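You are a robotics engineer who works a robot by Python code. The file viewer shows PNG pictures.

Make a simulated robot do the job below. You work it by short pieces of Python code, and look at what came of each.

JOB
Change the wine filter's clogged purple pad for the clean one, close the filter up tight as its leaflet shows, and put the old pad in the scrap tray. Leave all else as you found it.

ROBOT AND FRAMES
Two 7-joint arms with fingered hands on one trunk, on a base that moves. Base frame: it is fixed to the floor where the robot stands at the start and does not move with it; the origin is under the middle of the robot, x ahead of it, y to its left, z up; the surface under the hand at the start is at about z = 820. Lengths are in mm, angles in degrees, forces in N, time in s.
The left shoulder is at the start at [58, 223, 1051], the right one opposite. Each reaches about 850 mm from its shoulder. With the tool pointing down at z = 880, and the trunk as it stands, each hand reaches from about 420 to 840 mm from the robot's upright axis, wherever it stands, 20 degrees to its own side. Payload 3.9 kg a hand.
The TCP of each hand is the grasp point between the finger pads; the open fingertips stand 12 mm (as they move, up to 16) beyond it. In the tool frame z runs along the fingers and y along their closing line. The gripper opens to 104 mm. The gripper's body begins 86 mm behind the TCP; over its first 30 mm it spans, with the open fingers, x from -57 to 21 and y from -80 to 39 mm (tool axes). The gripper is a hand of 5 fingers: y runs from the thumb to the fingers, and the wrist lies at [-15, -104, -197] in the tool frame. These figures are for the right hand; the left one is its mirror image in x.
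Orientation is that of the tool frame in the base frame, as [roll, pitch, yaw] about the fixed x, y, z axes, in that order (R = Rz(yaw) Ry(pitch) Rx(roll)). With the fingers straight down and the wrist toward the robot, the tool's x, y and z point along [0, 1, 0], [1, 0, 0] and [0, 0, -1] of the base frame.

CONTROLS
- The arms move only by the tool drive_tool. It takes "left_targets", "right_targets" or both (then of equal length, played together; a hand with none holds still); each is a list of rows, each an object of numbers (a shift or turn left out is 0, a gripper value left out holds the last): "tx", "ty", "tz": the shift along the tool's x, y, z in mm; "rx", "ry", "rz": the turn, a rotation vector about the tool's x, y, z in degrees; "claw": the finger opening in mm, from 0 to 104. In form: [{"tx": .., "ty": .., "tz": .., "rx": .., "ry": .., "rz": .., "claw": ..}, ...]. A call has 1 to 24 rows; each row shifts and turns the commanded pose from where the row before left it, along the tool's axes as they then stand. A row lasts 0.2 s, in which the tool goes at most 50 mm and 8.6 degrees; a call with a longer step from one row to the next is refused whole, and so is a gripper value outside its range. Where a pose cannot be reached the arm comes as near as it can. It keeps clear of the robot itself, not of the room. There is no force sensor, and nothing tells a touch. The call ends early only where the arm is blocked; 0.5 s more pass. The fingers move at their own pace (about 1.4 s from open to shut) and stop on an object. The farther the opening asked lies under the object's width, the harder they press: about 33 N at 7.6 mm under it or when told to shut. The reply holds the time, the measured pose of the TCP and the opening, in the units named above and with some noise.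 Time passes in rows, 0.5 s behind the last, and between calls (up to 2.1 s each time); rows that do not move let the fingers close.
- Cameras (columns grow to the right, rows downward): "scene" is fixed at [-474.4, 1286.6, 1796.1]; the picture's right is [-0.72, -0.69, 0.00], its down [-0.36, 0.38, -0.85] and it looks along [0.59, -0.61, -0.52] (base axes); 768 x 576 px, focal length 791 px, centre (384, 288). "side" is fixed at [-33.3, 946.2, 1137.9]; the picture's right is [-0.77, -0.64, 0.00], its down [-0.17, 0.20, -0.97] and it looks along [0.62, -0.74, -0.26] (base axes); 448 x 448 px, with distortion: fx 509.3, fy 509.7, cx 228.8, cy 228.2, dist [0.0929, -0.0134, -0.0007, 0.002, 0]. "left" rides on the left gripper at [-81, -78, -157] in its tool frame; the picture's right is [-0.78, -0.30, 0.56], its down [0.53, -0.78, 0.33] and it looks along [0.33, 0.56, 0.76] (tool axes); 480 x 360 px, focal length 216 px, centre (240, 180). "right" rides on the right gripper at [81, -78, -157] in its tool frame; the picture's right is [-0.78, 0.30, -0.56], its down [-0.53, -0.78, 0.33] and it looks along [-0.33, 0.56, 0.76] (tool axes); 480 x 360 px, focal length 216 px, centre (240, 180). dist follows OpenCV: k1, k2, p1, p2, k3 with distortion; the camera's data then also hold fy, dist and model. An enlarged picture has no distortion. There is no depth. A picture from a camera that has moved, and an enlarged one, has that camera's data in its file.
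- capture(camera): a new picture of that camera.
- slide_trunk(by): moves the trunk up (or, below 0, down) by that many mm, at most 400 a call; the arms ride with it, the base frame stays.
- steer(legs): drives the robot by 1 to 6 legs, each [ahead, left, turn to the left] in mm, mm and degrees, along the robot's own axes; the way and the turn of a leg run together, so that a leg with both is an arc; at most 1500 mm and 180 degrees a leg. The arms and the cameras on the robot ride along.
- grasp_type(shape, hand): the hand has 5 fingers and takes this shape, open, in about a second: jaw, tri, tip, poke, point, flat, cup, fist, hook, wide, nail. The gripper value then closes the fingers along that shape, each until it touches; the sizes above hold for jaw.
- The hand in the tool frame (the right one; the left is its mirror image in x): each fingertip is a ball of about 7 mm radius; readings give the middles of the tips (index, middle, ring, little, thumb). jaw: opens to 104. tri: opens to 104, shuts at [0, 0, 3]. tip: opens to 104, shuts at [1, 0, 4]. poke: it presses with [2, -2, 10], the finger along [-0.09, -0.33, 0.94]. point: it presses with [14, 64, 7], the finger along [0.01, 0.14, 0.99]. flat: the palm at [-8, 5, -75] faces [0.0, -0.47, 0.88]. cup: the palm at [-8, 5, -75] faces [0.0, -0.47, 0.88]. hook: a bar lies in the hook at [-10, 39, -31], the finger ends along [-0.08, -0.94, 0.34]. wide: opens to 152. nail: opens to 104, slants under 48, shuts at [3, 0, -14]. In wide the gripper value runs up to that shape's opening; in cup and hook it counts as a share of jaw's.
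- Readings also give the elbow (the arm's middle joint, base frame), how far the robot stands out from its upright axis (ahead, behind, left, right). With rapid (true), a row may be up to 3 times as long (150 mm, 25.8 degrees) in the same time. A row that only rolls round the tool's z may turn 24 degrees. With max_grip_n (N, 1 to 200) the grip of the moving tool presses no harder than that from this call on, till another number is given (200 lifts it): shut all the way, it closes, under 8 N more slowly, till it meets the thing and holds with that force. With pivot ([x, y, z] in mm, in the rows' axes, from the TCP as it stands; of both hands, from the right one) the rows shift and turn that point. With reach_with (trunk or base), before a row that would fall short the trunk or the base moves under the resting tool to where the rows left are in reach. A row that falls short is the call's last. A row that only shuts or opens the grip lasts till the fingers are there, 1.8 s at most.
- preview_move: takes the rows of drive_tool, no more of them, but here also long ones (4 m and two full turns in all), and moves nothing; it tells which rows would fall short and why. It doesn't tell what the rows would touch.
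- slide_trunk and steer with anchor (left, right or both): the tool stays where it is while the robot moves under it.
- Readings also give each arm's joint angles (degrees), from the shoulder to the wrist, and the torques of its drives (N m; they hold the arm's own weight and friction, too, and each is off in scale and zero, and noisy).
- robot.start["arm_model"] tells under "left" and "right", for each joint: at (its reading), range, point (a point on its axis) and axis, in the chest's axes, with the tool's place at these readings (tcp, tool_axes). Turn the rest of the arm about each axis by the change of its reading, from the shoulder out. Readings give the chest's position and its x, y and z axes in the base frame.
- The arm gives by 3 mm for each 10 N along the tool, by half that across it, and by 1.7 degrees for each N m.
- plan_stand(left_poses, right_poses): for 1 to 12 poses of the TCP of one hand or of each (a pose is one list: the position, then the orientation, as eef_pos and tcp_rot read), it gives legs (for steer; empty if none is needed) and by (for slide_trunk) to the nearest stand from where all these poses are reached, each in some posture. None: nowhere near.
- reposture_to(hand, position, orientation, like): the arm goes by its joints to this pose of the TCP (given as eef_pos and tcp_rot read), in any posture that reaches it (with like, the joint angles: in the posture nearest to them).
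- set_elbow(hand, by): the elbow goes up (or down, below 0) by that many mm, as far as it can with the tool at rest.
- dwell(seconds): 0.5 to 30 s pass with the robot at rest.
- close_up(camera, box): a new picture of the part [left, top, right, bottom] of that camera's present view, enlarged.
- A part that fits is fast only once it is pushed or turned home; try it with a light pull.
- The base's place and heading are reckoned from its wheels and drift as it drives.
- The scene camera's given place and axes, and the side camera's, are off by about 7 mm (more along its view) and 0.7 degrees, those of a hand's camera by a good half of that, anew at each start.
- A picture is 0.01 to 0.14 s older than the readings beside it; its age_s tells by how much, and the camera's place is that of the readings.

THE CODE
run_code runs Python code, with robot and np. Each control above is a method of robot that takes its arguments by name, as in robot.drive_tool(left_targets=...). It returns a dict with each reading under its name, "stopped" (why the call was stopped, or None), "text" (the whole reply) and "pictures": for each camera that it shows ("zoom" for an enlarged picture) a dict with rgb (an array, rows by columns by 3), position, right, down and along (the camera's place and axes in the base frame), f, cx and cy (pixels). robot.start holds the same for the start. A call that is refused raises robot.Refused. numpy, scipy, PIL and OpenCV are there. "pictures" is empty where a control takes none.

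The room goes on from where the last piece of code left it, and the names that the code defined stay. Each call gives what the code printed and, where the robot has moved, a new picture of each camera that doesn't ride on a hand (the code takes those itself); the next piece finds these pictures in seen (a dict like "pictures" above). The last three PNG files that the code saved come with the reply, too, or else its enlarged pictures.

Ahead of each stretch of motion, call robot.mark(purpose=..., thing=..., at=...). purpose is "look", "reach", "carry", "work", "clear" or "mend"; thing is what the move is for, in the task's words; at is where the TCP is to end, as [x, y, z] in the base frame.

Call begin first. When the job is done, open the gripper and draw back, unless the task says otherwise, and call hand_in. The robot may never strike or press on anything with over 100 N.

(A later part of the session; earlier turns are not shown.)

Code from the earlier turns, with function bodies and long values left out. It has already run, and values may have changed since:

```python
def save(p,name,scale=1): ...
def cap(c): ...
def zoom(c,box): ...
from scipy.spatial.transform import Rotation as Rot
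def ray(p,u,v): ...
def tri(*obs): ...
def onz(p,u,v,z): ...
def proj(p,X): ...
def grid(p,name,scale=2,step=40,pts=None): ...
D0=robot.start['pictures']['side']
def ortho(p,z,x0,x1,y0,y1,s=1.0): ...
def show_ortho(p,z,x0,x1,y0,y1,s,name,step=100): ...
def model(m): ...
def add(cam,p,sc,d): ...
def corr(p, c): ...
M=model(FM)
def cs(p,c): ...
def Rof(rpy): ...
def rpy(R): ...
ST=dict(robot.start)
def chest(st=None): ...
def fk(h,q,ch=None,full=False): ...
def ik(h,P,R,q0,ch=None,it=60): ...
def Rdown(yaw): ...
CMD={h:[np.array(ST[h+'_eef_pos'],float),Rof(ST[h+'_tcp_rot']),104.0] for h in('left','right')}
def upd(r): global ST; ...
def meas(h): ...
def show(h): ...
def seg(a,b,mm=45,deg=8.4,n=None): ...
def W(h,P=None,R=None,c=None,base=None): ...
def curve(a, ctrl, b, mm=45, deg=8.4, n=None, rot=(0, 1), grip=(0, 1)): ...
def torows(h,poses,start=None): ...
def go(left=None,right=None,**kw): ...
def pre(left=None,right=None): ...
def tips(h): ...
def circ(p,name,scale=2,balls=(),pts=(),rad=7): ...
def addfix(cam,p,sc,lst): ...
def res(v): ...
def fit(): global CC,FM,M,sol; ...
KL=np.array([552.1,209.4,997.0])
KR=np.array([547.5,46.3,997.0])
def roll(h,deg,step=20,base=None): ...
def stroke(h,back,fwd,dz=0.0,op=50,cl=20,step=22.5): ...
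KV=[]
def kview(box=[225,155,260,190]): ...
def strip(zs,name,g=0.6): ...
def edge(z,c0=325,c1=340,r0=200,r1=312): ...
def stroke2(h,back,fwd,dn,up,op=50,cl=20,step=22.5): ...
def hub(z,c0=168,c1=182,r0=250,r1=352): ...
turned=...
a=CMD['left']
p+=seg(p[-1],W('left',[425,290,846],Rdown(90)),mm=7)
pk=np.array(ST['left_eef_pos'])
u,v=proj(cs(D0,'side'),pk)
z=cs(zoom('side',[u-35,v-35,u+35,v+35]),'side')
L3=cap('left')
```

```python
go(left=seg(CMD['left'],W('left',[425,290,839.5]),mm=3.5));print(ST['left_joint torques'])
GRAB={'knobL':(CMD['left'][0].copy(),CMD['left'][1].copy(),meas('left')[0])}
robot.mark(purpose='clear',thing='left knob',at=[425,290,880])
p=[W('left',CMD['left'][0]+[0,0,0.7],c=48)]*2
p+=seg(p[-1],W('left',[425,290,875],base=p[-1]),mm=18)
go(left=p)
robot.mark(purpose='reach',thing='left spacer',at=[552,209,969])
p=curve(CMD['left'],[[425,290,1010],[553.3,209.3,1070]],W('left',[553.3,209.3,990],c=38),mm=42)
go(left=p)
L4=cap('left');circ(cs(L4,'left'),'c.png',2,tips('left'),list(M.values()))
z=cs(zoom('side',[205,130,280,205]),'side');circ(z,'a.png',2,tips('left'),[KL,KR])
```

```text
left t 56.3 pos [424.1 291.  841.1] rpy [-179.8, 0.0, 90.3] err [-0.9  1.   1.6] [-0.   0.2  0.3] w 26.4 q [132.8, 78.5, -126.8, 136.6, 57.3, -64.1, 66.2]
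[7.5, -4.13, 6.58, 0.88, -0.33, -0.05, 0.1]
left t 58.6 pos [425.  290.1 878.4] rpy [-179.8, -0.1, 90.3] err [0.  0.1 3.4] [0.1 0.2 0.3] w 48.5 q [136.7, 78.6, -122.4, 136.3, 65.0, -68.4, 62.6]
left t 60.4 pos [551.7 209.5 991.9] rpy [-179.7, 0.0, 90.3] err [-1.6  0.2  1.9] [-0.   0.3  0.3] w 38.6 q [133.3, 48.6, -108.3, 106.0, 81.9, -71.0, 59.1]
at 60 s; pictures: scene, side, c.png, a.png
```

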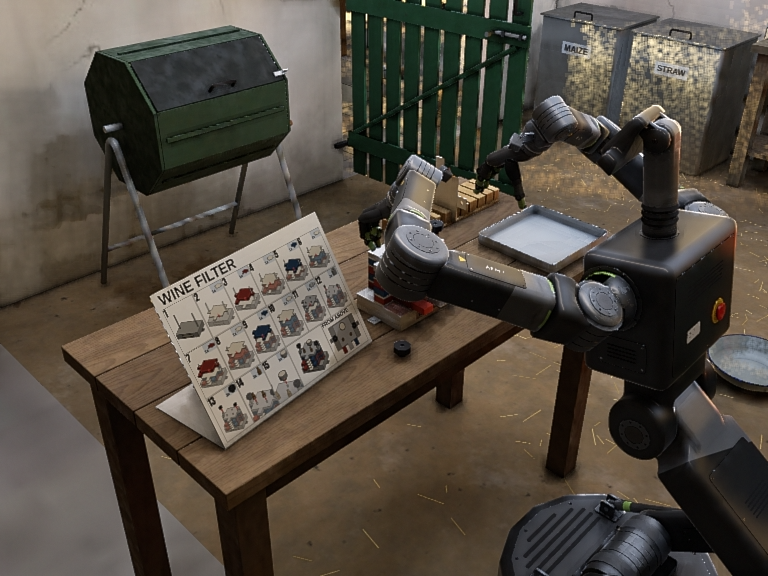

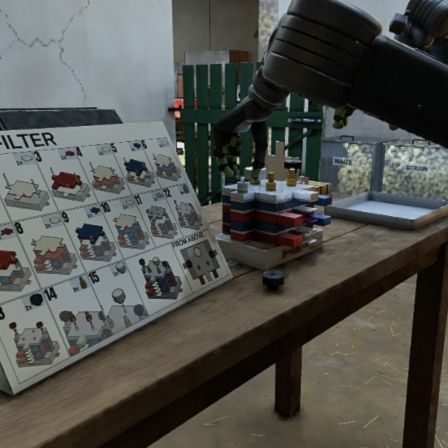

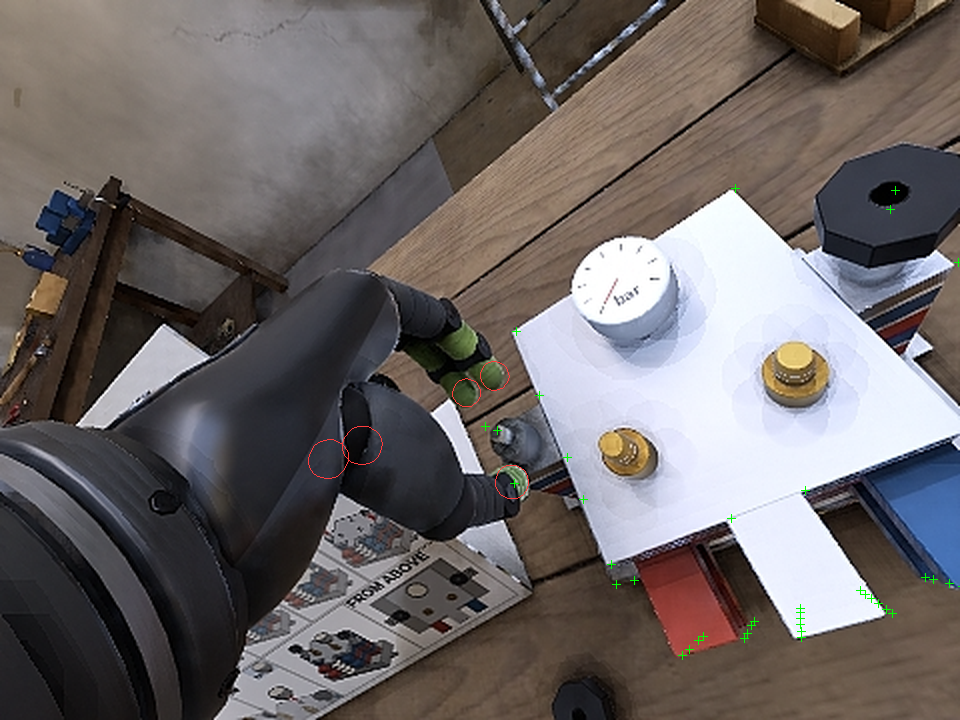

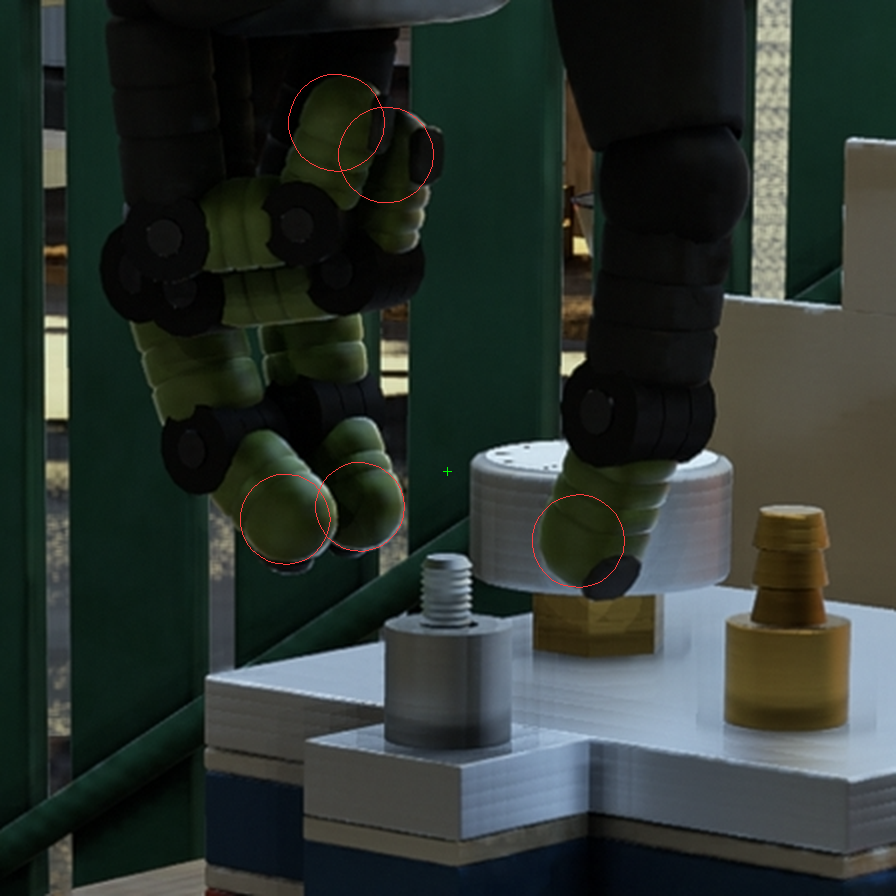

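```python
p=seg(CMD['left'],W('left',[552.6,209.2,967.8]),mm=12)
p.append(W('left',c=5,base=p[-1]))
go(left=p,max_grip_n=15);print(ST['left_fingertips'],ST['left_joint torques'])
GRAB['spL0']=(CMD['left'][0].copy(),CMD['left'][1].copy(),meas('left')[0])
z=cs(zoom('side',[205,130,280,205]),'side');circ(z,'a.png',2,tips('left'),[KL,KR])
robot.mark(purpose='carry',thing='left spacer',at=[425,355,836])
go(left=seg(CMD['left'],W('left',CMD['left'][0]+[0,0,36]),mm=9));print(ST['left_fingertips'],ST['left_joint torques'])
z=cs(zoom('side',[205,130,280,205]),'side');circ(z,'b.png',2,tips('left'),[KL,KR])
SPZ=zoom('left',[215,185,285,245]);save(SPZ,'c.png',2)
```

```text
left t 62.1 pos [550.9 209.4 969.1] rpy [-179.8, 0.0, 90.3] err [-1.7  0.2  1.3] [-0.   0.2  0.3] w 14.7 q [133.0, 48.9, -111.0, 107.8, 79.8, -68.4, 61.4]
[[-8.6, 11.4, 3.0], [8.5, 12.6, 4.1], [25.1, -6.7, -58.4], [35.3, -8.6, -63.8], [0.6, -14.8, 2.4]] [13.8, -2.18, 7.94, -1.24, -0.63, 0.19, 0.19]
left t 63.4 pos [ 552.   208.4 1006.1] rpy [-179.8, 0.0, 90.4] err [-0.6 -0.8  2.3] [-0.   0.2  0.4] w 12.6 q [135.4, 48.0, -108.2, 104.8, 83.9, -71.9, 58.1]
[[-8.6, 11.4, 3.0], [8.5, 12.6, 4.1], [25.3, -5.2, -65.3], [37.3, -6.1, -69.9], [0.6, -14.8, 2.4]] [13.28, -3.27, 7.89, -1.89, -0.51, 0.38, 0.14]
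at 63 s; pictures: scene, side, a.png, b.png, c.png
```

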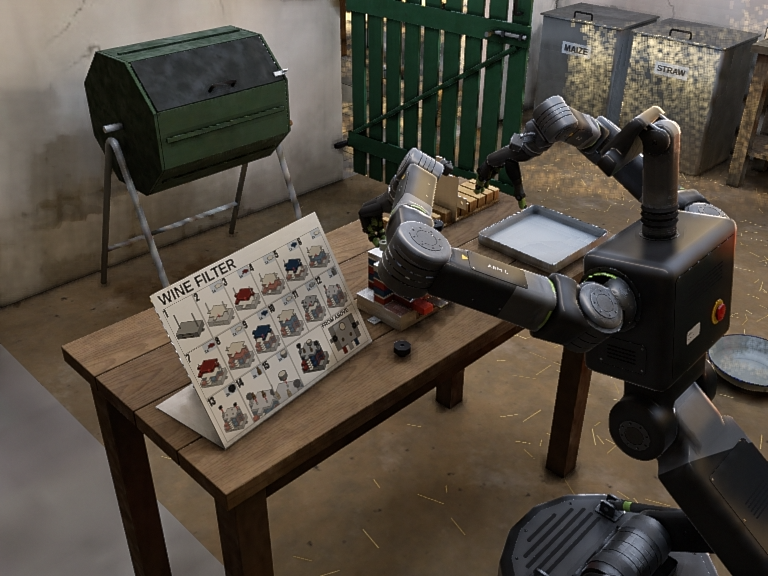

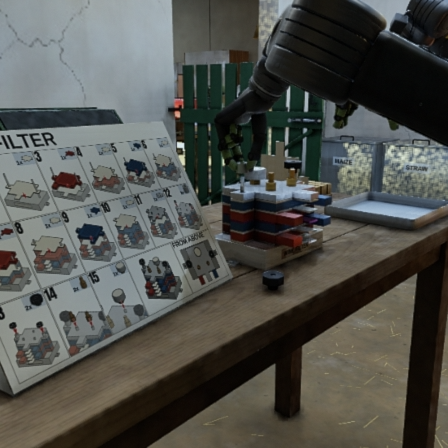

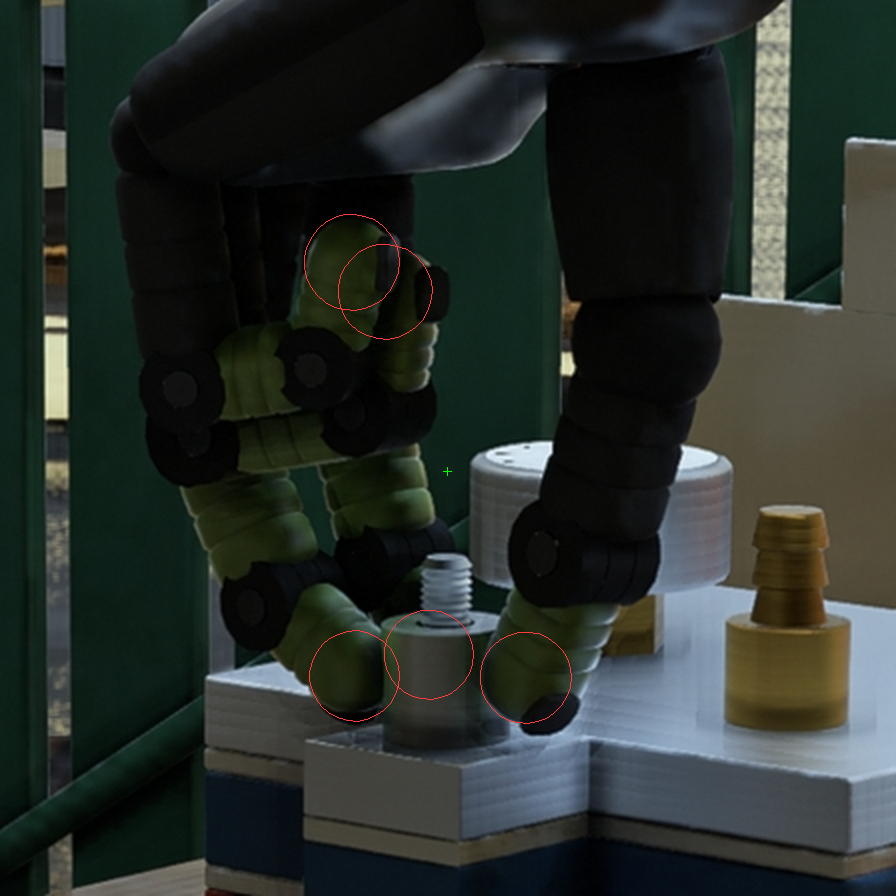

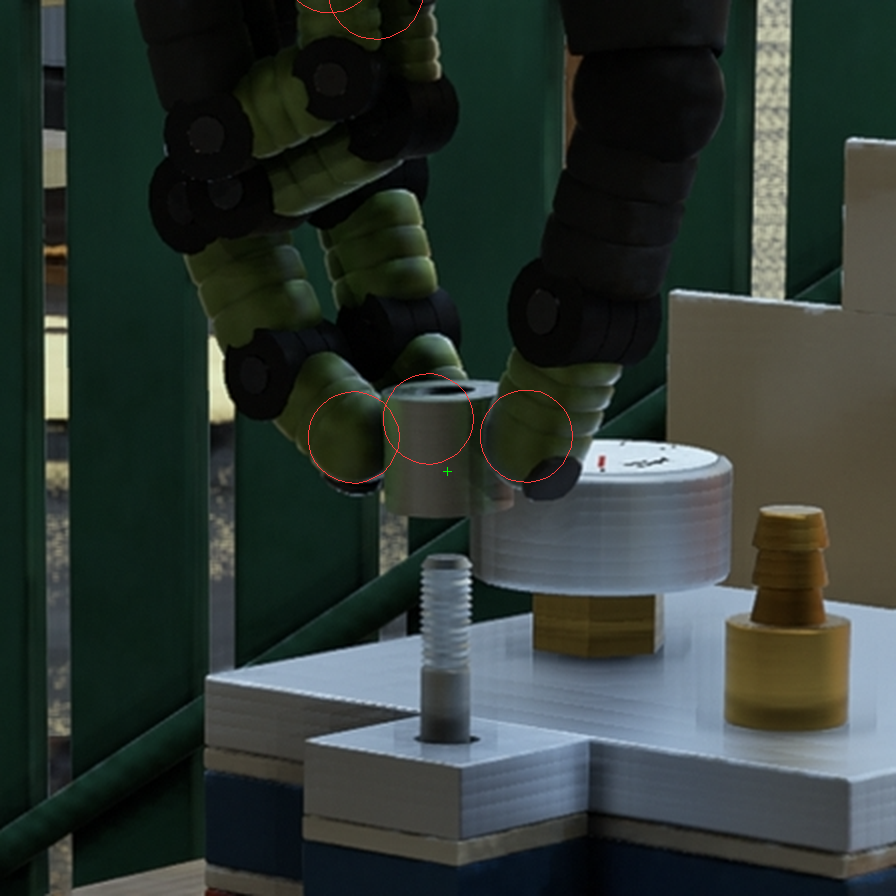

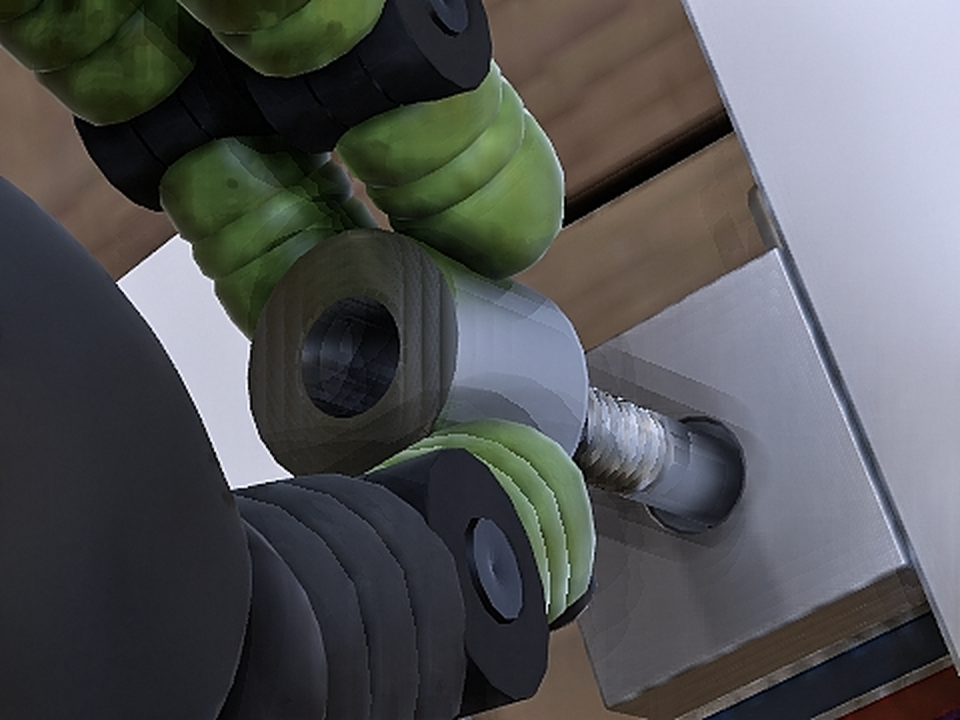

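```python
Zk=zoom('side',[250,255,295,300]);save(Zk,'a.png',2)
Zk2=zoom('scene',[380,330,428,366]);save(Zk2,'b.png',1)
```

```text
at 63 s; pictures: a.png, b.png
```

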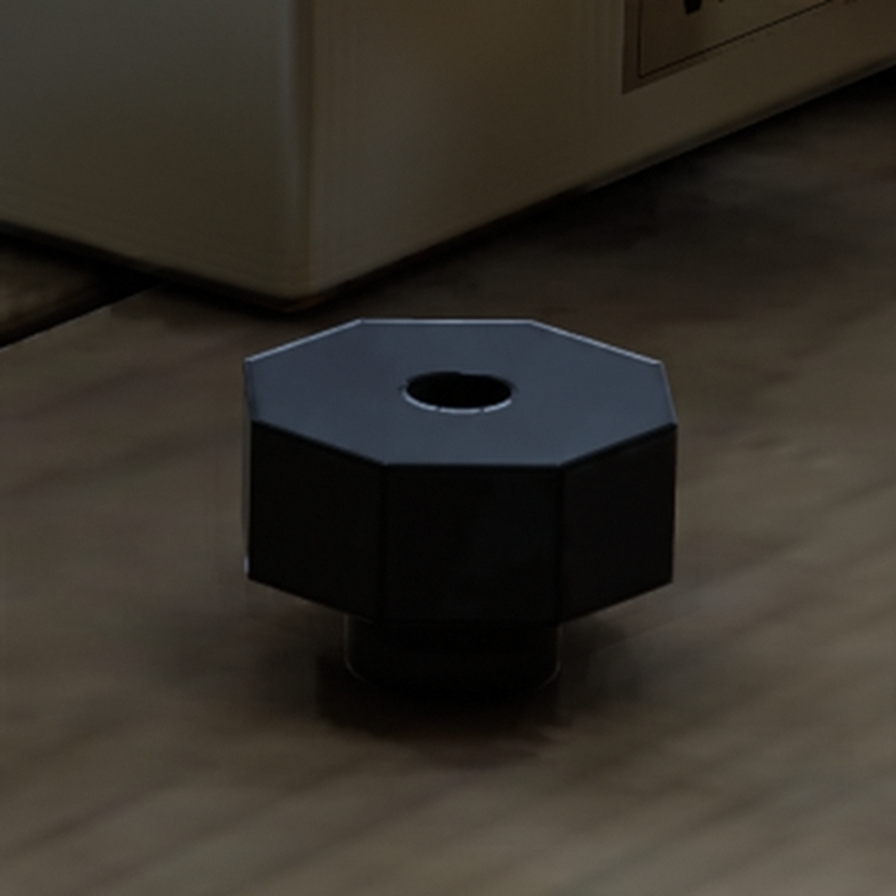

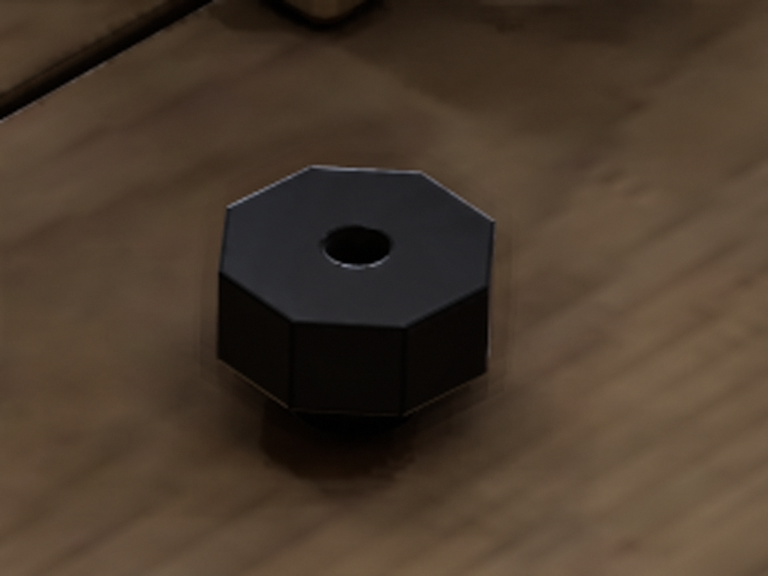

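```python
X,e=tri((cs(Zk,'side'),459/2,391/2),(cs(Zk2,'scene'),357,246));print(X,e);KLT=X
zt=X[2]-24.3
robot.mark(purpose='carry',thing='left spacer',at=[425,360,zt+14.4])
p=curve(CMD['left'],[[520,240,1030],[425,360,1030]],W('left',[425,360,852]),mm=40)
p+=seg(p[-1],W('left',[425,360,zt+14.4-1.7-0.8]),mm=6)
go(left=p);print(ST['left_joint torques'])
pk=np.array(ST['left_eef_pos']);u,v=proj(cs(D0,'side'),pk)
z=cs(zoom('side',[u-35,v-35,u+35,v+35]),'side');circ(z,'b.png',2,tips('left'),[[pk[0],pk[1],zt]])
```

```text
[424.97 286.92 843.82] [0.0, 0.0]
left t 66.1 pos [423.4 359.8 834.6] rpy [-179.8, 0.0, 90.3] err [-1.6  -0.2   3.18] [-0.   0.2  0.3] w 11.9 q [124.0, 90.6, -118.1, 130.5, 60.7, -60.3, 48.0]
[5.01, -3.52, 6.75, 1.58, -0.3, 0.34, 0.15]
at 66 s; pictures: scene, side, b.png
```

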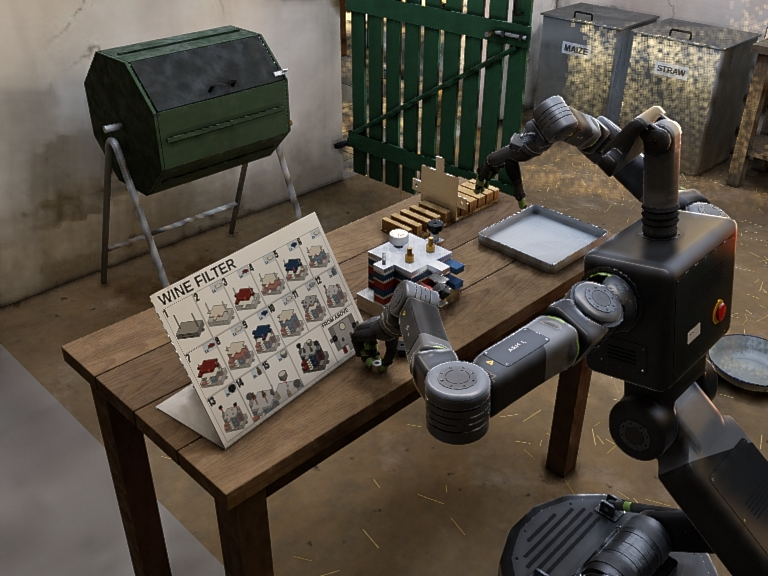

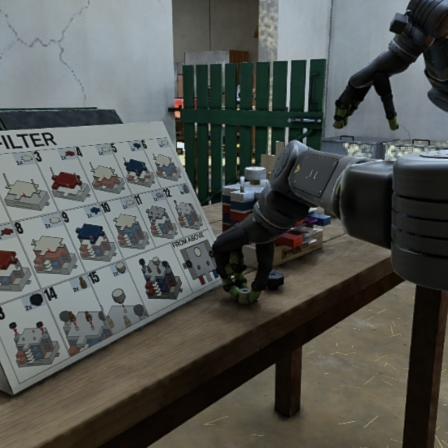

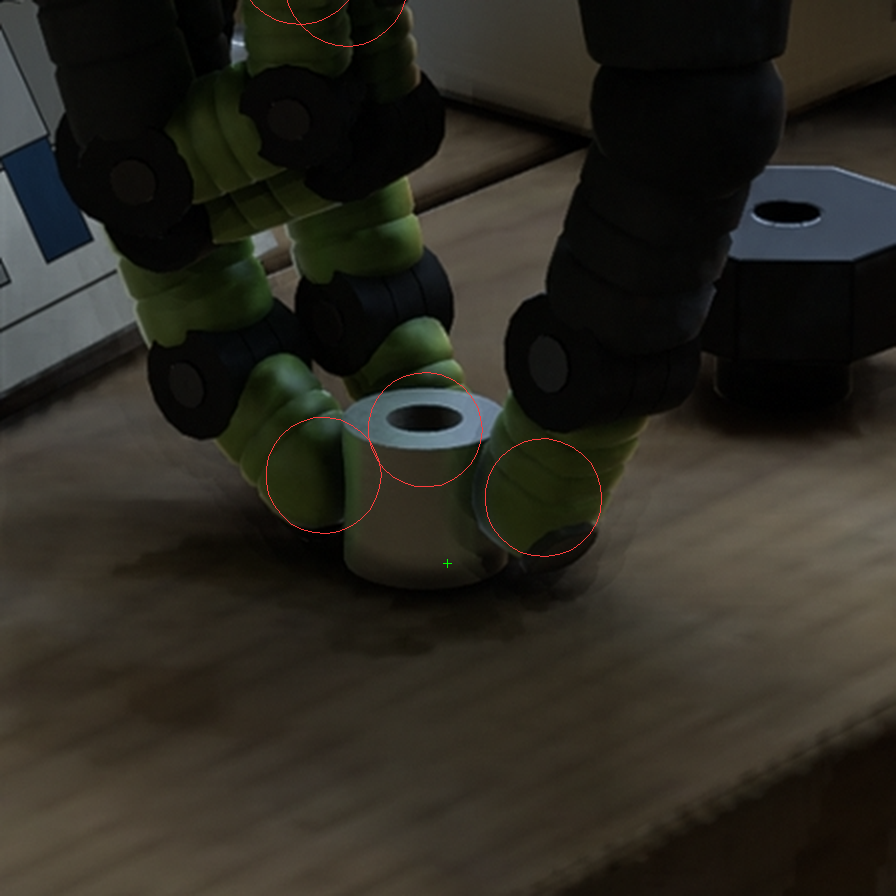

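```python
GRAB['spL']=(CMD['left'][0].copy(),CMD['left'][1].copy(),meas('left')[0])
robot.mark(purpose='clear',thing='left spacer',at=[440,330,980])
p=[W('left',CMD['left'][0]+[0,0,1.2],c=36)]*2
p+=curve(p[-1],[[425,360,930]],W('left',[440,330,980],base=p[-1]),mm=35)
go(left=p)
q=np.array(ST['right_joint angles']);qf=q+[0,0,0,0,180,0,180];qf[5]*=-1
print(qf,fk('right',qf)[0],rpy(fk('right',qf)[1]))
for ys in(range(90,380,22),range(90,-60,-22)):
    qq=qf
    for y in ys:
        qq,e=ik('right',KR+[0,0,-4],Rdown(y),qq);pts=fk('right',qq,full=True)[2]
        print(y,qq.round(0),round(e,1),'elbow',pts[3].round(0),'wrist',pts[5].round(0))
        if e>20:break
```

```text
left t 68.0 pos [439.1 330.1 982.7] rpy [-179.8, 0.0, 90.4] err [-0.9  0.1  2.7] [-0.   0.2  0.4] w 36.2 q [139.4, 79.5, -106.7, 124.7, 82.4, -78.6, 46.1]
[ 113.4   21.2  -62.9  111.7   75.6 -114.2   82.3] [ 434.36  -37.56 1071.39] [-179.93    0.11   89.92]
90 [106.   8. -74.  88.  59. -99.  73.] 0.0 elbow [ 380. -251. 1099.] wrist [ 443.   31. 1190.]
112 [104.  13. -71.  90.  65. -87.  51.] 0.0 elbow [ 378. -281. 1087.] wrist [ 456.   -7. 1190.]
134 [101.  16. -68.  87.  74. -79.  26.] 0.0 elbow [ 376. -296. 1073.] wrist [ 483.  -37. 1190.]
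156 [ 99.  15. -64.  79.  87. -78.  -3.] 0.0 elbow [ 377. -291. 1063.] wrist [ 519.  -55. 1190.]
178 [ 99.  11. -61.  68.  98. -84. -31.] 0.0 elbow [ 381. -268. 1062.] wrist [ 559.  -59. 1190.]
200 [101.   4. -60.  52. 105. -96. -57.] 0.0 elbow [ 384. -227. 1073.] wrist [ 597.  -47. 1190.]
222 [ 106.   -8.  -61.   27.  107. -110.  -86.] 0.0 elbow [ 375. -163. 1102.] wrist [ 629.  -21. 1190.]
244 [ 117.  -15. -123.   15.  163. -114. -117.] 15.8 elbow [ 357. -121. 1138.] wrist [ 628.    4. 1191.]
266 [ 121.  -15. -130.   24.  163. -114. -137.] 35.2 elbow [ 350. -122. 1160.] wrist [ 610.   31. 1194.]
90 [106.   8. -74.  88.  59. -99.  73.] 0.0 elbow [ 380. -251. 1099.] wrist [ 443.   31. 1190.]
68 [ 108.    2.  -76.   81.   58. -110.   91.] 0.0 elbow [ 380. -213. 1108.] wrist [ 445.   71. 1190.]
46 [ 115.   -5.  -86.   69.   69. -114.  110.] 0.0 elbow [ 368. -177. 1145.] wrist [ 462.  108. 1190.]
24 [ 123.  -13. -101.   54.   88. -114.  124.] 0.0 elbow [ 347. -131. 1176.] wrist [ 491.  136. 1190.]
2 [ 127.  -22. -122.   38.  113. -114.  134.] 6.2 elbow [ 323.  -85. 1186.] wrist [ 523.  143. 1191.]
-20 [ 129.  -22. -131.   36.  131. -114.  152.] 27.8 elbow [ 321.  -87. 1192.] wrist [ 540.  123. 1193.]
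at 68 s; pictures: scene, side
```

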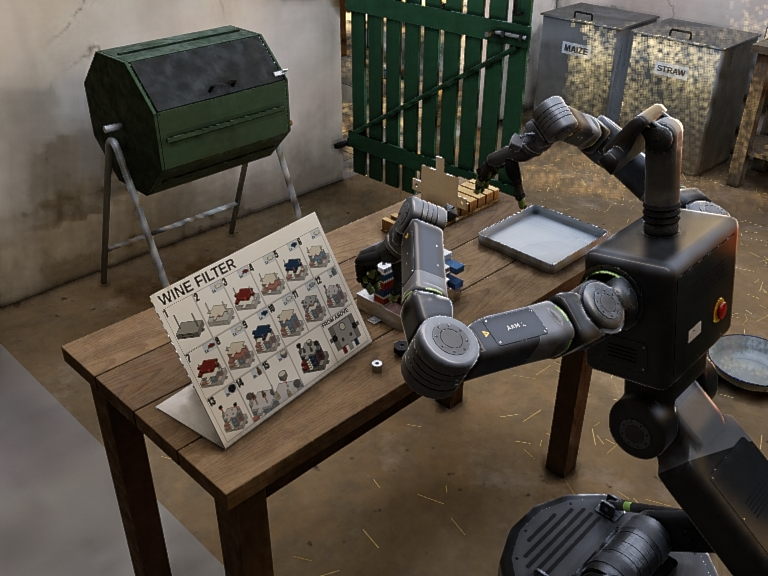

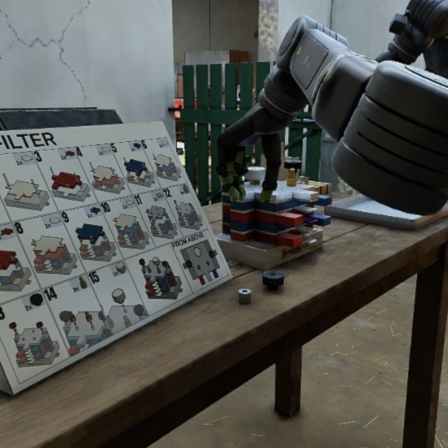

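```python
q=np.array(ST['right_joint angles'])
q1,e=ik('right',[547,46,1080],Rdown(66),qf)
for t in np.linspace(0,1,7): print(fk('right',q+(q1-q)*t)[0].round(0))
def Raxes(x=None,y=None,z=None):
    if x is None: x=np.cross(y,z)
    if y is None: y=np.cross(z,x)
    if z is None: z=np.cross(x,y)
    return np.stack([np.array(v,float) for v in(x,y,z)],1)
def follow(h,q,a,b,ch=None,n=12):
    worst=0
    for w in seg(a,b,n=n):
        q,e=ik(h,w[0],w[1],q,ch);worst=max(worst,e)
    return q,worst
cp,cR=chest()
for dx in(0,130):
  ch=(cp+[dx,0,0],cR)
  for nm,q0 in(('now',q),('flip',qf)):
    a=[*fk('right',q0,ch),0]
    for lab,P,R in(('tab180',[465,130,902],Rdown(178)),('rack',[800,-280,975],Raxes(y=[1,0,0],z=[0,1,0])),('ear',[547,45,915],Rot.from_euler('x',20,degrees=True).as_matrix()@Rdown(88.4)),('set',[750,-60,832],Rot.from_euler('x',20,degrees=True).as_matrix()@Rdown(88.4))):
        qq,w=follow('right',q0,a,[np.array(P,float),R,0],ch);pts=fk('right',qq,ch,True)[2]
        print(dx,nm,lab,qq.round(0),round(w,1),pts[3].round(0),pts[5].round(0))
```

```text
[ 434.  -38. 1071.]
[ 346.  126. 1114.]
[ 320.  209. 1265.]
[ 434.  212. 1375.]
[ 582.  171. 1334.]
[ 628.  112. 1192.]
[ 547.   46. 1080.]
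0 now tab180 [ 113.   26.  -99.   95.  -86.   46. -171.] 150.0 [ 352. -347. 1124.] [ 482.  -74. 1105.]
0 now rack [  81.   20.    6.   20.  -95.   65. -171.] 49.3 [ 353. -338.  975.] [ 636. -446.  967.]
0 now ear [  90.   20.  -72.  101. -129.   82.  -95.] 0.0 [ 368. -316. 1012.] [ 442.  -34. 1096.]
0 now set [  87.   12.  -68.   46. -118.   55. -140.] 0.0 [ 375. -274.  994.] [ 645. -139. 1013.]
0 flip tab180 [ 89.   7. -68.  86.  86. -73. -14.] 0.0 [ 380. -245. 1003.] [ 476.   25. 1099.]
0 flip rack [ 89.  21. -21.   3. 117. -74.  -6.] 72.5 [ 364. -332. 1021.] [ 642. -441.  968.]
0 flip ear [ 90.  20. -72. 101.  51. -82.  85.] 0.0 [ 368. -316. 1012.] [ 442.  -34. 1096.]
0 flip set [ 87.  12. -68.  46.  62. -55.  40.] 0.0 [ 375. -274.  993.] [ 645. -139. 1013.]
130 now tab180 [  88.    9.  -71.  112. -102.   74. -168.] 0.0 [ 507. -259.  997.] [ 476.   25. 1099.]
130 now rack [  61.   39.  -22.   55.  -55.   61. -166.] 0.0 [ 401. -425.  911.] [ 696. -477.  960.]
130 now ear [  91.   21.  -74.  126. -129.   96.  -75.] 0.0 [ 497. -321. 1015.] [ 442.  -34. 1096.]
130 now set [  81.   31.  -71.   92. -129.   65. -112.] 0.0 [ 463. -377.  970.] [ 645. -139. 1013.]
130 flip tab180 [ 88.   9. -71. 112.  78. -74.  12.] 0.0 [ 507. -259.  997.] [ 476.   25. 1099.]
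130 flip rack [ 61.  39. -22.  55. 125. -61.  14.] 0.0 [ 401. -425.  911.] [ 695. -477.  960.]
130 flip ear [ 91.  21. -74. 126.  51. -96. 105.] 0.0 [ 497. -321. 1015.] [ 442.  -34. 1096.]
130 flip set [ 81.  31. -71.  92.  51. -65.  68.] 0.0 [ 463. -377.  970.] [ 645. -139. 1013.]
at 68 s; pictures: none, as the robot has not moved
```

```python
robot.mark(purpose='reach',thing='right knob',at=[547.5,46.3,993])
r=upd(robot.grasp_type(shape='tri',hand='right'))
p=curve(CMD['right'],[[547.5,46.3,1085]],W('right',[547.5,46.3,1018],Rdown(21),52),rot=(0,0.9))
pre(right=p);go(right=p,max_grip_n=200)
print(ST['right_fingertips'],ST['right_elbow'])
R2=cap('right');circ(cs(R2,'right'),'a.png',2,tips('right'),list(M.values()))
L5=cap('left');circ(cs(L5,'left'),'b.png',2,tips('right'),list(M.values()))
z=cs(zoom('side',[255,120,330,195]),'side');circ(z,'c.png',2,tips('right'),[KL,KR])
```

```text
every row is in reach
right fingertips at the last pose, as now bent (base frame): [[576.0, -6.0, 1017.0], [560.0, -13.0, 1016.0], [521.0, 43.0, 1072.0], [510.0, 40.0, 1077.0], [526.0, 100.0, 1019.0]]
right t 71.5 pos [ 549.3   47.3 1019.4] rpy [-179.8, 0.0, 21.0] err [1.8 1.  1.4] [0.19 0.07 0.  ] w 50.9 q [128.1, -15.0, -105.7, 48.7, -84.8, 114.0, -57.6]
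[[8.8, 33.1, 3.3], [-8.6, 33.3, 4.4], [-25.1, -6.9, -54.6], [-35.1, -7.8, -62.2], [0.2, -34.3, 2.6]] [334.5, -120.6, 1197.9]
at 72 s; pictures: scene, side, a.png, b.png, c.png
```

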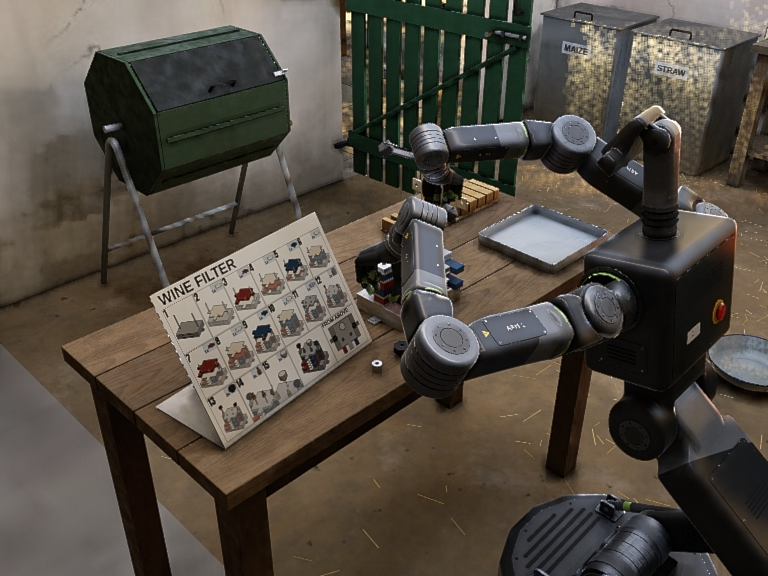

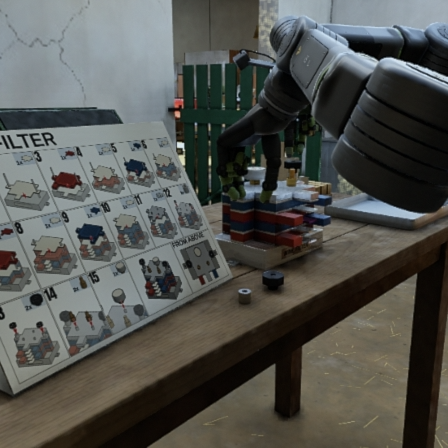

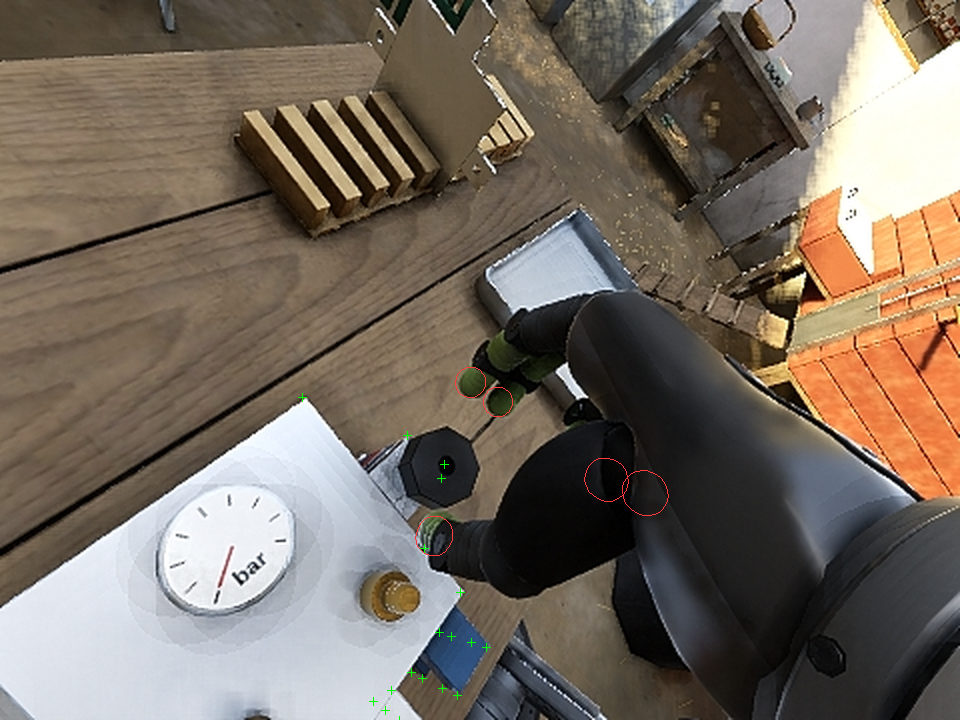

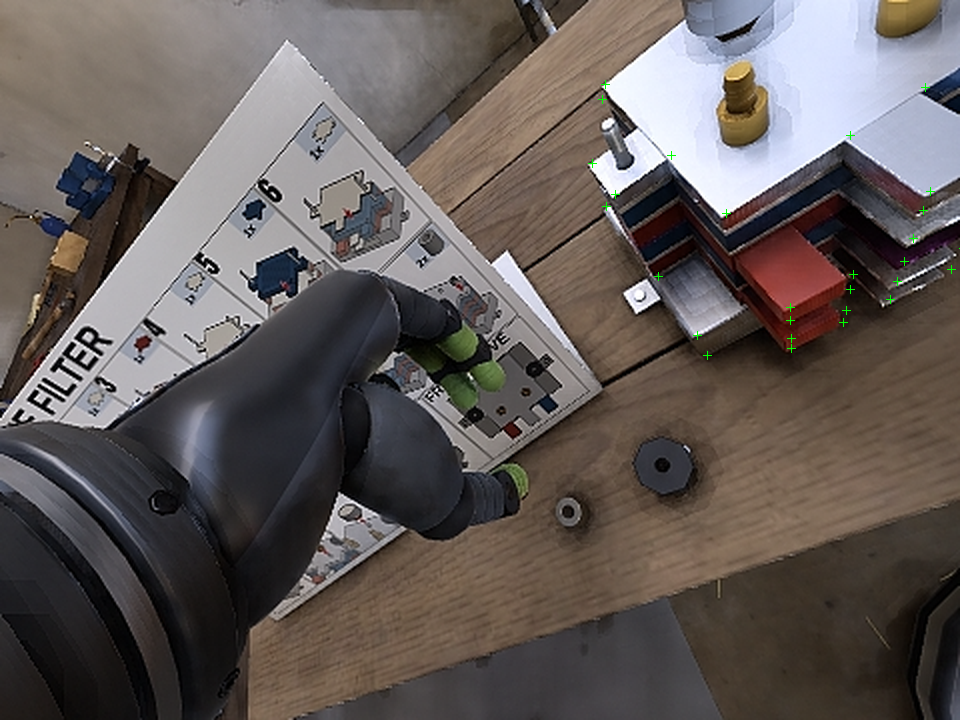

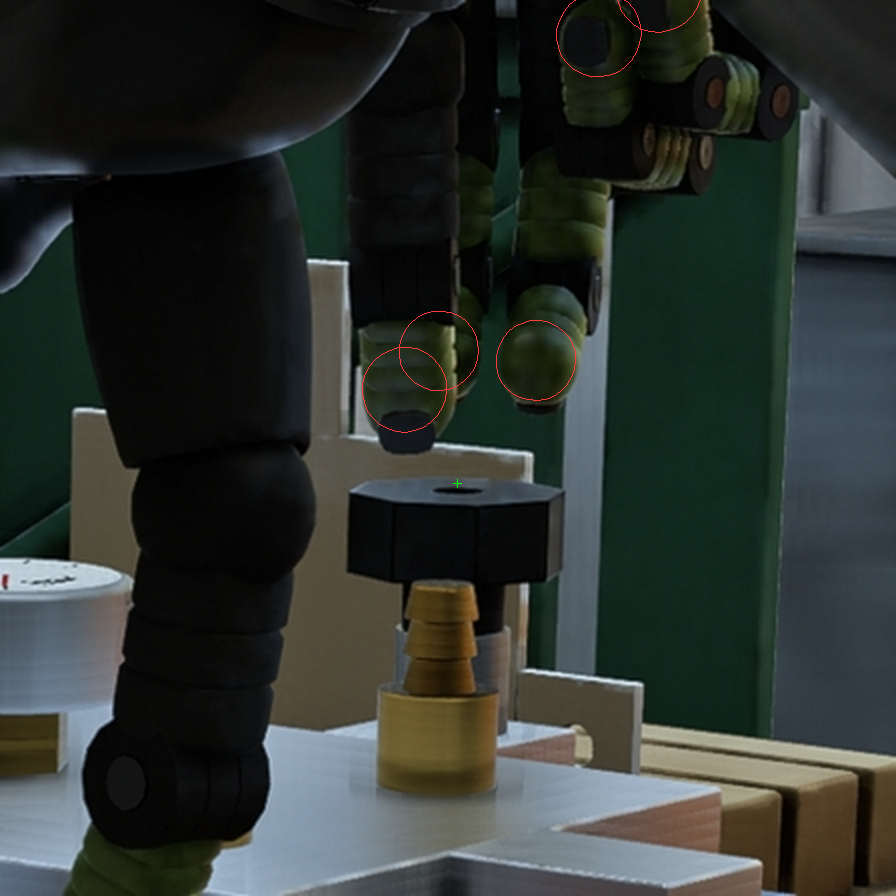

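```python
RBOX=[276,152,311,187]
RREF=zoom('side',RBOX);KVR=[RREF]
RREF2=zoom('scene',[412,210,460,246])
p=seg(CMD['right'],W('right',[546.5,45.6,992.0],c=50),mm=13)
p.append(W('right',c=20,base=p[-1]))
go(right=p);print(ST['right_fingertips'],ST['right_joint torques'])
robot.mark(purpose='work',thing='right knob',at=[547.5,46.3,993])
p1=roll('right',20,10);p1+=roll('right',105,21,p1[-1])
pre(right=p1);go(right=p1);print(ST['right_fingertips'],ST['right_joint torques'])
KVR.append(zoom('side',RBOX));strip(KVR,'a.png')
save(zoom('right',[200,185,280,245]),'b.png',2)
```

```text
right t 74.0 pos [547.8  47.  992.7] rpy [-179.8, 0.1, 21.1] err [1.3 1.4 0.7] [0.15 0.17 0.1 ] w 23.0 q [126.9, -13.5, -105.1, 53.2, -85.5, 113.3, -54.0]
[[10.2, 20.1, 4.0], [-8.9, 20.6, 4.7], [-23.5, -7.4, -61.0], [-34.3, -8.0, -66.3], [-0.4, -21.9, 2.7]] [16.18, 5.96, 5.61, -0.26, -0.75, 0.06, 0.19]
every row is in reach
right fingertips at the last pose, as now bent (base frame): [[549.0, 68.0, 990.0], [564.0, 56.0, 990.0], [561.0, 24.0, 1056.0], [571.0, 17.0, 1062.0], [534.0, 26.0, 991.0]]
right t 75.9 pos [547.7  46.7 994.2] rpy [179.3, 0.3, 146.1] err [1.2 1.1 2.2] [ 0.41 -0.64  0.1 ] w 25.0 q [115.6, 20.1, -84.4, 85.1, -84.3, 64.7, -168.2]
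[[9.8, 20.4, 3.9], [-8.0, 20.8, 4.3], [-25.3, -5.1, -65.4], [-37.7, -5.4, -71.0], [-0.4, -21.9, 2.7]] [16.55, 0.91, 10.84, 1.71, 0.3, -0.63, 0.07]
at 76 s; pictures: scene, side, a.png, b.png
```

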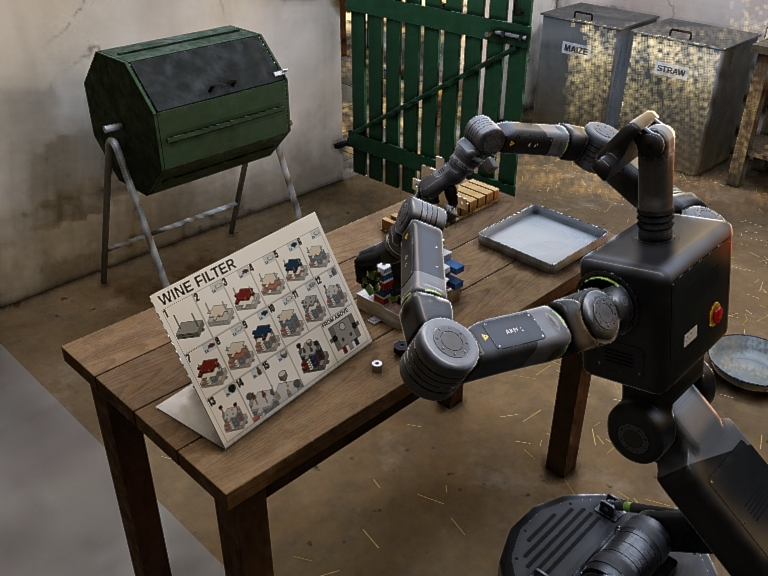

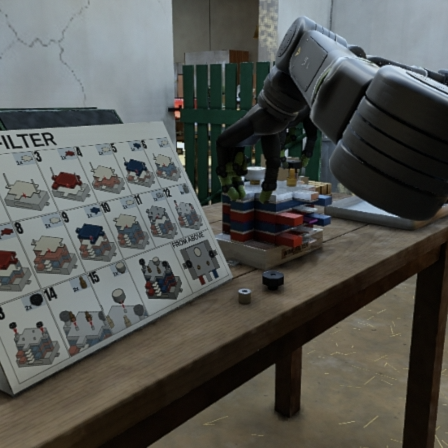

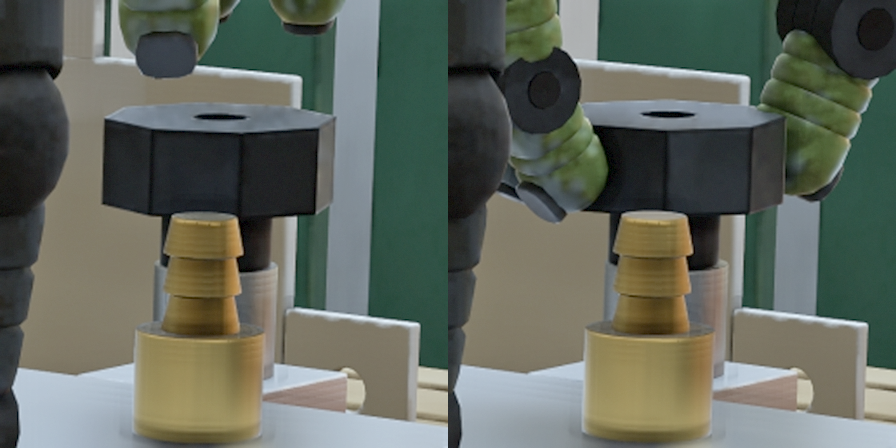

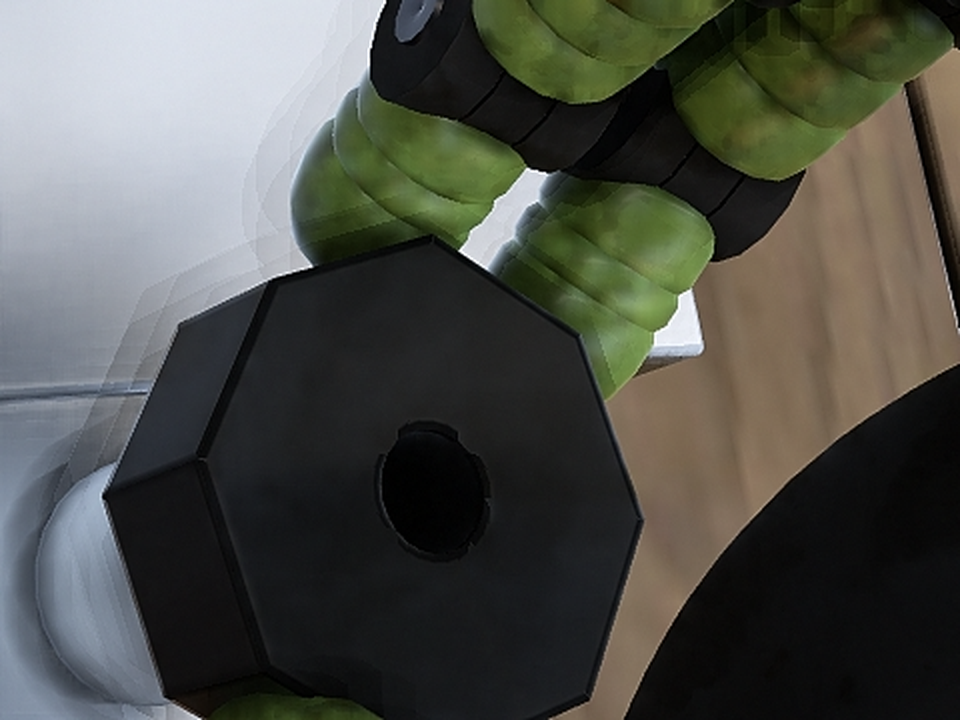

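```python
def ktop(z,c0=205,c1=238,r0=40,r1=125):
    pr=np.asarray(z['rgb']).astype(float)[:,c0:c1].mean((1,2))
    i=r0+int(np.argmin(pr[r0:r1][::1]))
    return i
turnedR=110
for k in range(8):
    p=[W('right',CMD['right'][0]+[0,0,0.5],c=50)]
    p+=roll('right',-135,22.5,p[-1]);p.append(W('right',c=20,base=p[-1]));p+=roll('right',135,22.5,p[-1])
    if k==0: pre(right=p)
    r=go(right=p);turnedR+=135
    KVR.append(zoom('side',RBOX));print(turnedR,ktop(KVR[-1]),ST['right_joint torques'])
    if r['stopped'] or abs(ST['right_grip_width']-26)>6: break
strip([KVR[0],KVR[-4],KVR[-1]],'a.png')
```

```text
every row is in reach
right fingertips at the last pose, as now bent (base frame): [[549.0, 67.0, 991.0], [564.0, 57.0, 991.0], [564.0, 26.0, 1060.0], [573.0, 19.0, 1066.0], [534.0, 26.0, 992.0]]
right t 81.3 pos [547.6  44.9 994.2] rpy [179.5, 0.3, 146.0] err [ 1.1 -0.7  1.7] [ 0.25 -0.53  0.  ] w 25.5 q [114.2, 19.9, -82.9, 84.8, -85.5, 65.9, -168.1]
245 112 [15.25, -1.18, 9.9, 1.84, 0.68, -0.75, 0.17]
right t 86.8 pos [548.1  45.4 994.3] rpy [179.5, 0.5, 146.2] err [ 1.6 -0.2  1.3] [ 0.14 -0.69  0.2 ] w 25.3 q [114.4, 19.9, -83.5, 84.8, -85.2, 65.4, -168.4]
380 109 [16.3, -1.19, 11.05, 2.28, 1.08, -0.36, 0.2]
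right t 92.3 pos [547.8  44.8 994.2] rpy [179.5, 0.1, 145.9] err [ 1.3 -0.8  0.7] [ 0.36 -0.36 -0.1 ] w 25.9 q [114.6, 19.9, -83.8, 84.5, -84.7, 65.3, -168.3]
515 106 [15.34, -2.51, 10.73, 2.07, 0.8, -0.94, 0.18]
right t 97.9 pos [548.8  46.2 996.2] rpy [179.6, 0.4, 145.9] err [2.3 0.6 2.2] [ 0.11 -0.56 -0.1 ] w 25.5 q [114.7, 19.8, -83.9, 84.5, -84.8, 65.3, -168.4]
650 102 [15.36, -0.51, 9.95, 1.72, 0.52, -0.33, 0.1]
right t 103.3 pos [549.   46.1 996.3] rpy [179.7, 0.5, 146.0] err [2.5 0.5 1.8] [-0.03 -0.58  0.  ] w 23.6 q [115.0, 19.7, -83.1, 84.6, -84.9, 66.1, -168.2]
785 100 [15.98, -0.77, 10.91, 2.1, 0.87, -0.45, 0.18]
right t 108.7 pos [549.5  44.7 995.9] rpy [179.6, 0.2, 146.0] err [ 3.  -0.9  0.9] [ 0.22 -0.39  0.  ] w 25.3 q [114.0, 19.7, -82.7, 84.2, -85.2, 66.1, -168.6]
920 97 [15.55, -1.45, 10.27, 2.11, 0.71, -0.84, 0.17]
right t 114.1 pos [549.6  44.6 997.5] rpy [179.4, 0.1, 146.5] err [ 3.1 -1.   2. ] [ 0.44 -0.42  0.5 ] w 25.3 q [113.7, 19.9, -83.5, 84.3, -84.7, 65.1, -169.3]
1055 95 [15.59, -0.64, 10.08, 1.96, 0.71, -0.4, 0.16]
right t 119.5 pos [548.8  45.5 997.9] rpy [179.5, 0.5, 146.9] err [ 2.3 -0.1  1.9] [ 0.14 -0.69  0.9 ] w 23.5 q [114.3, 19.7, -83.3, 84.2, -84.6, 65.6, -169.6]
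1190 90 [16.21, 0.15, 10.59, 1.7, 0.61, -0.45, 0.12]
at 120 s; pictures: scene, side, a.png
```

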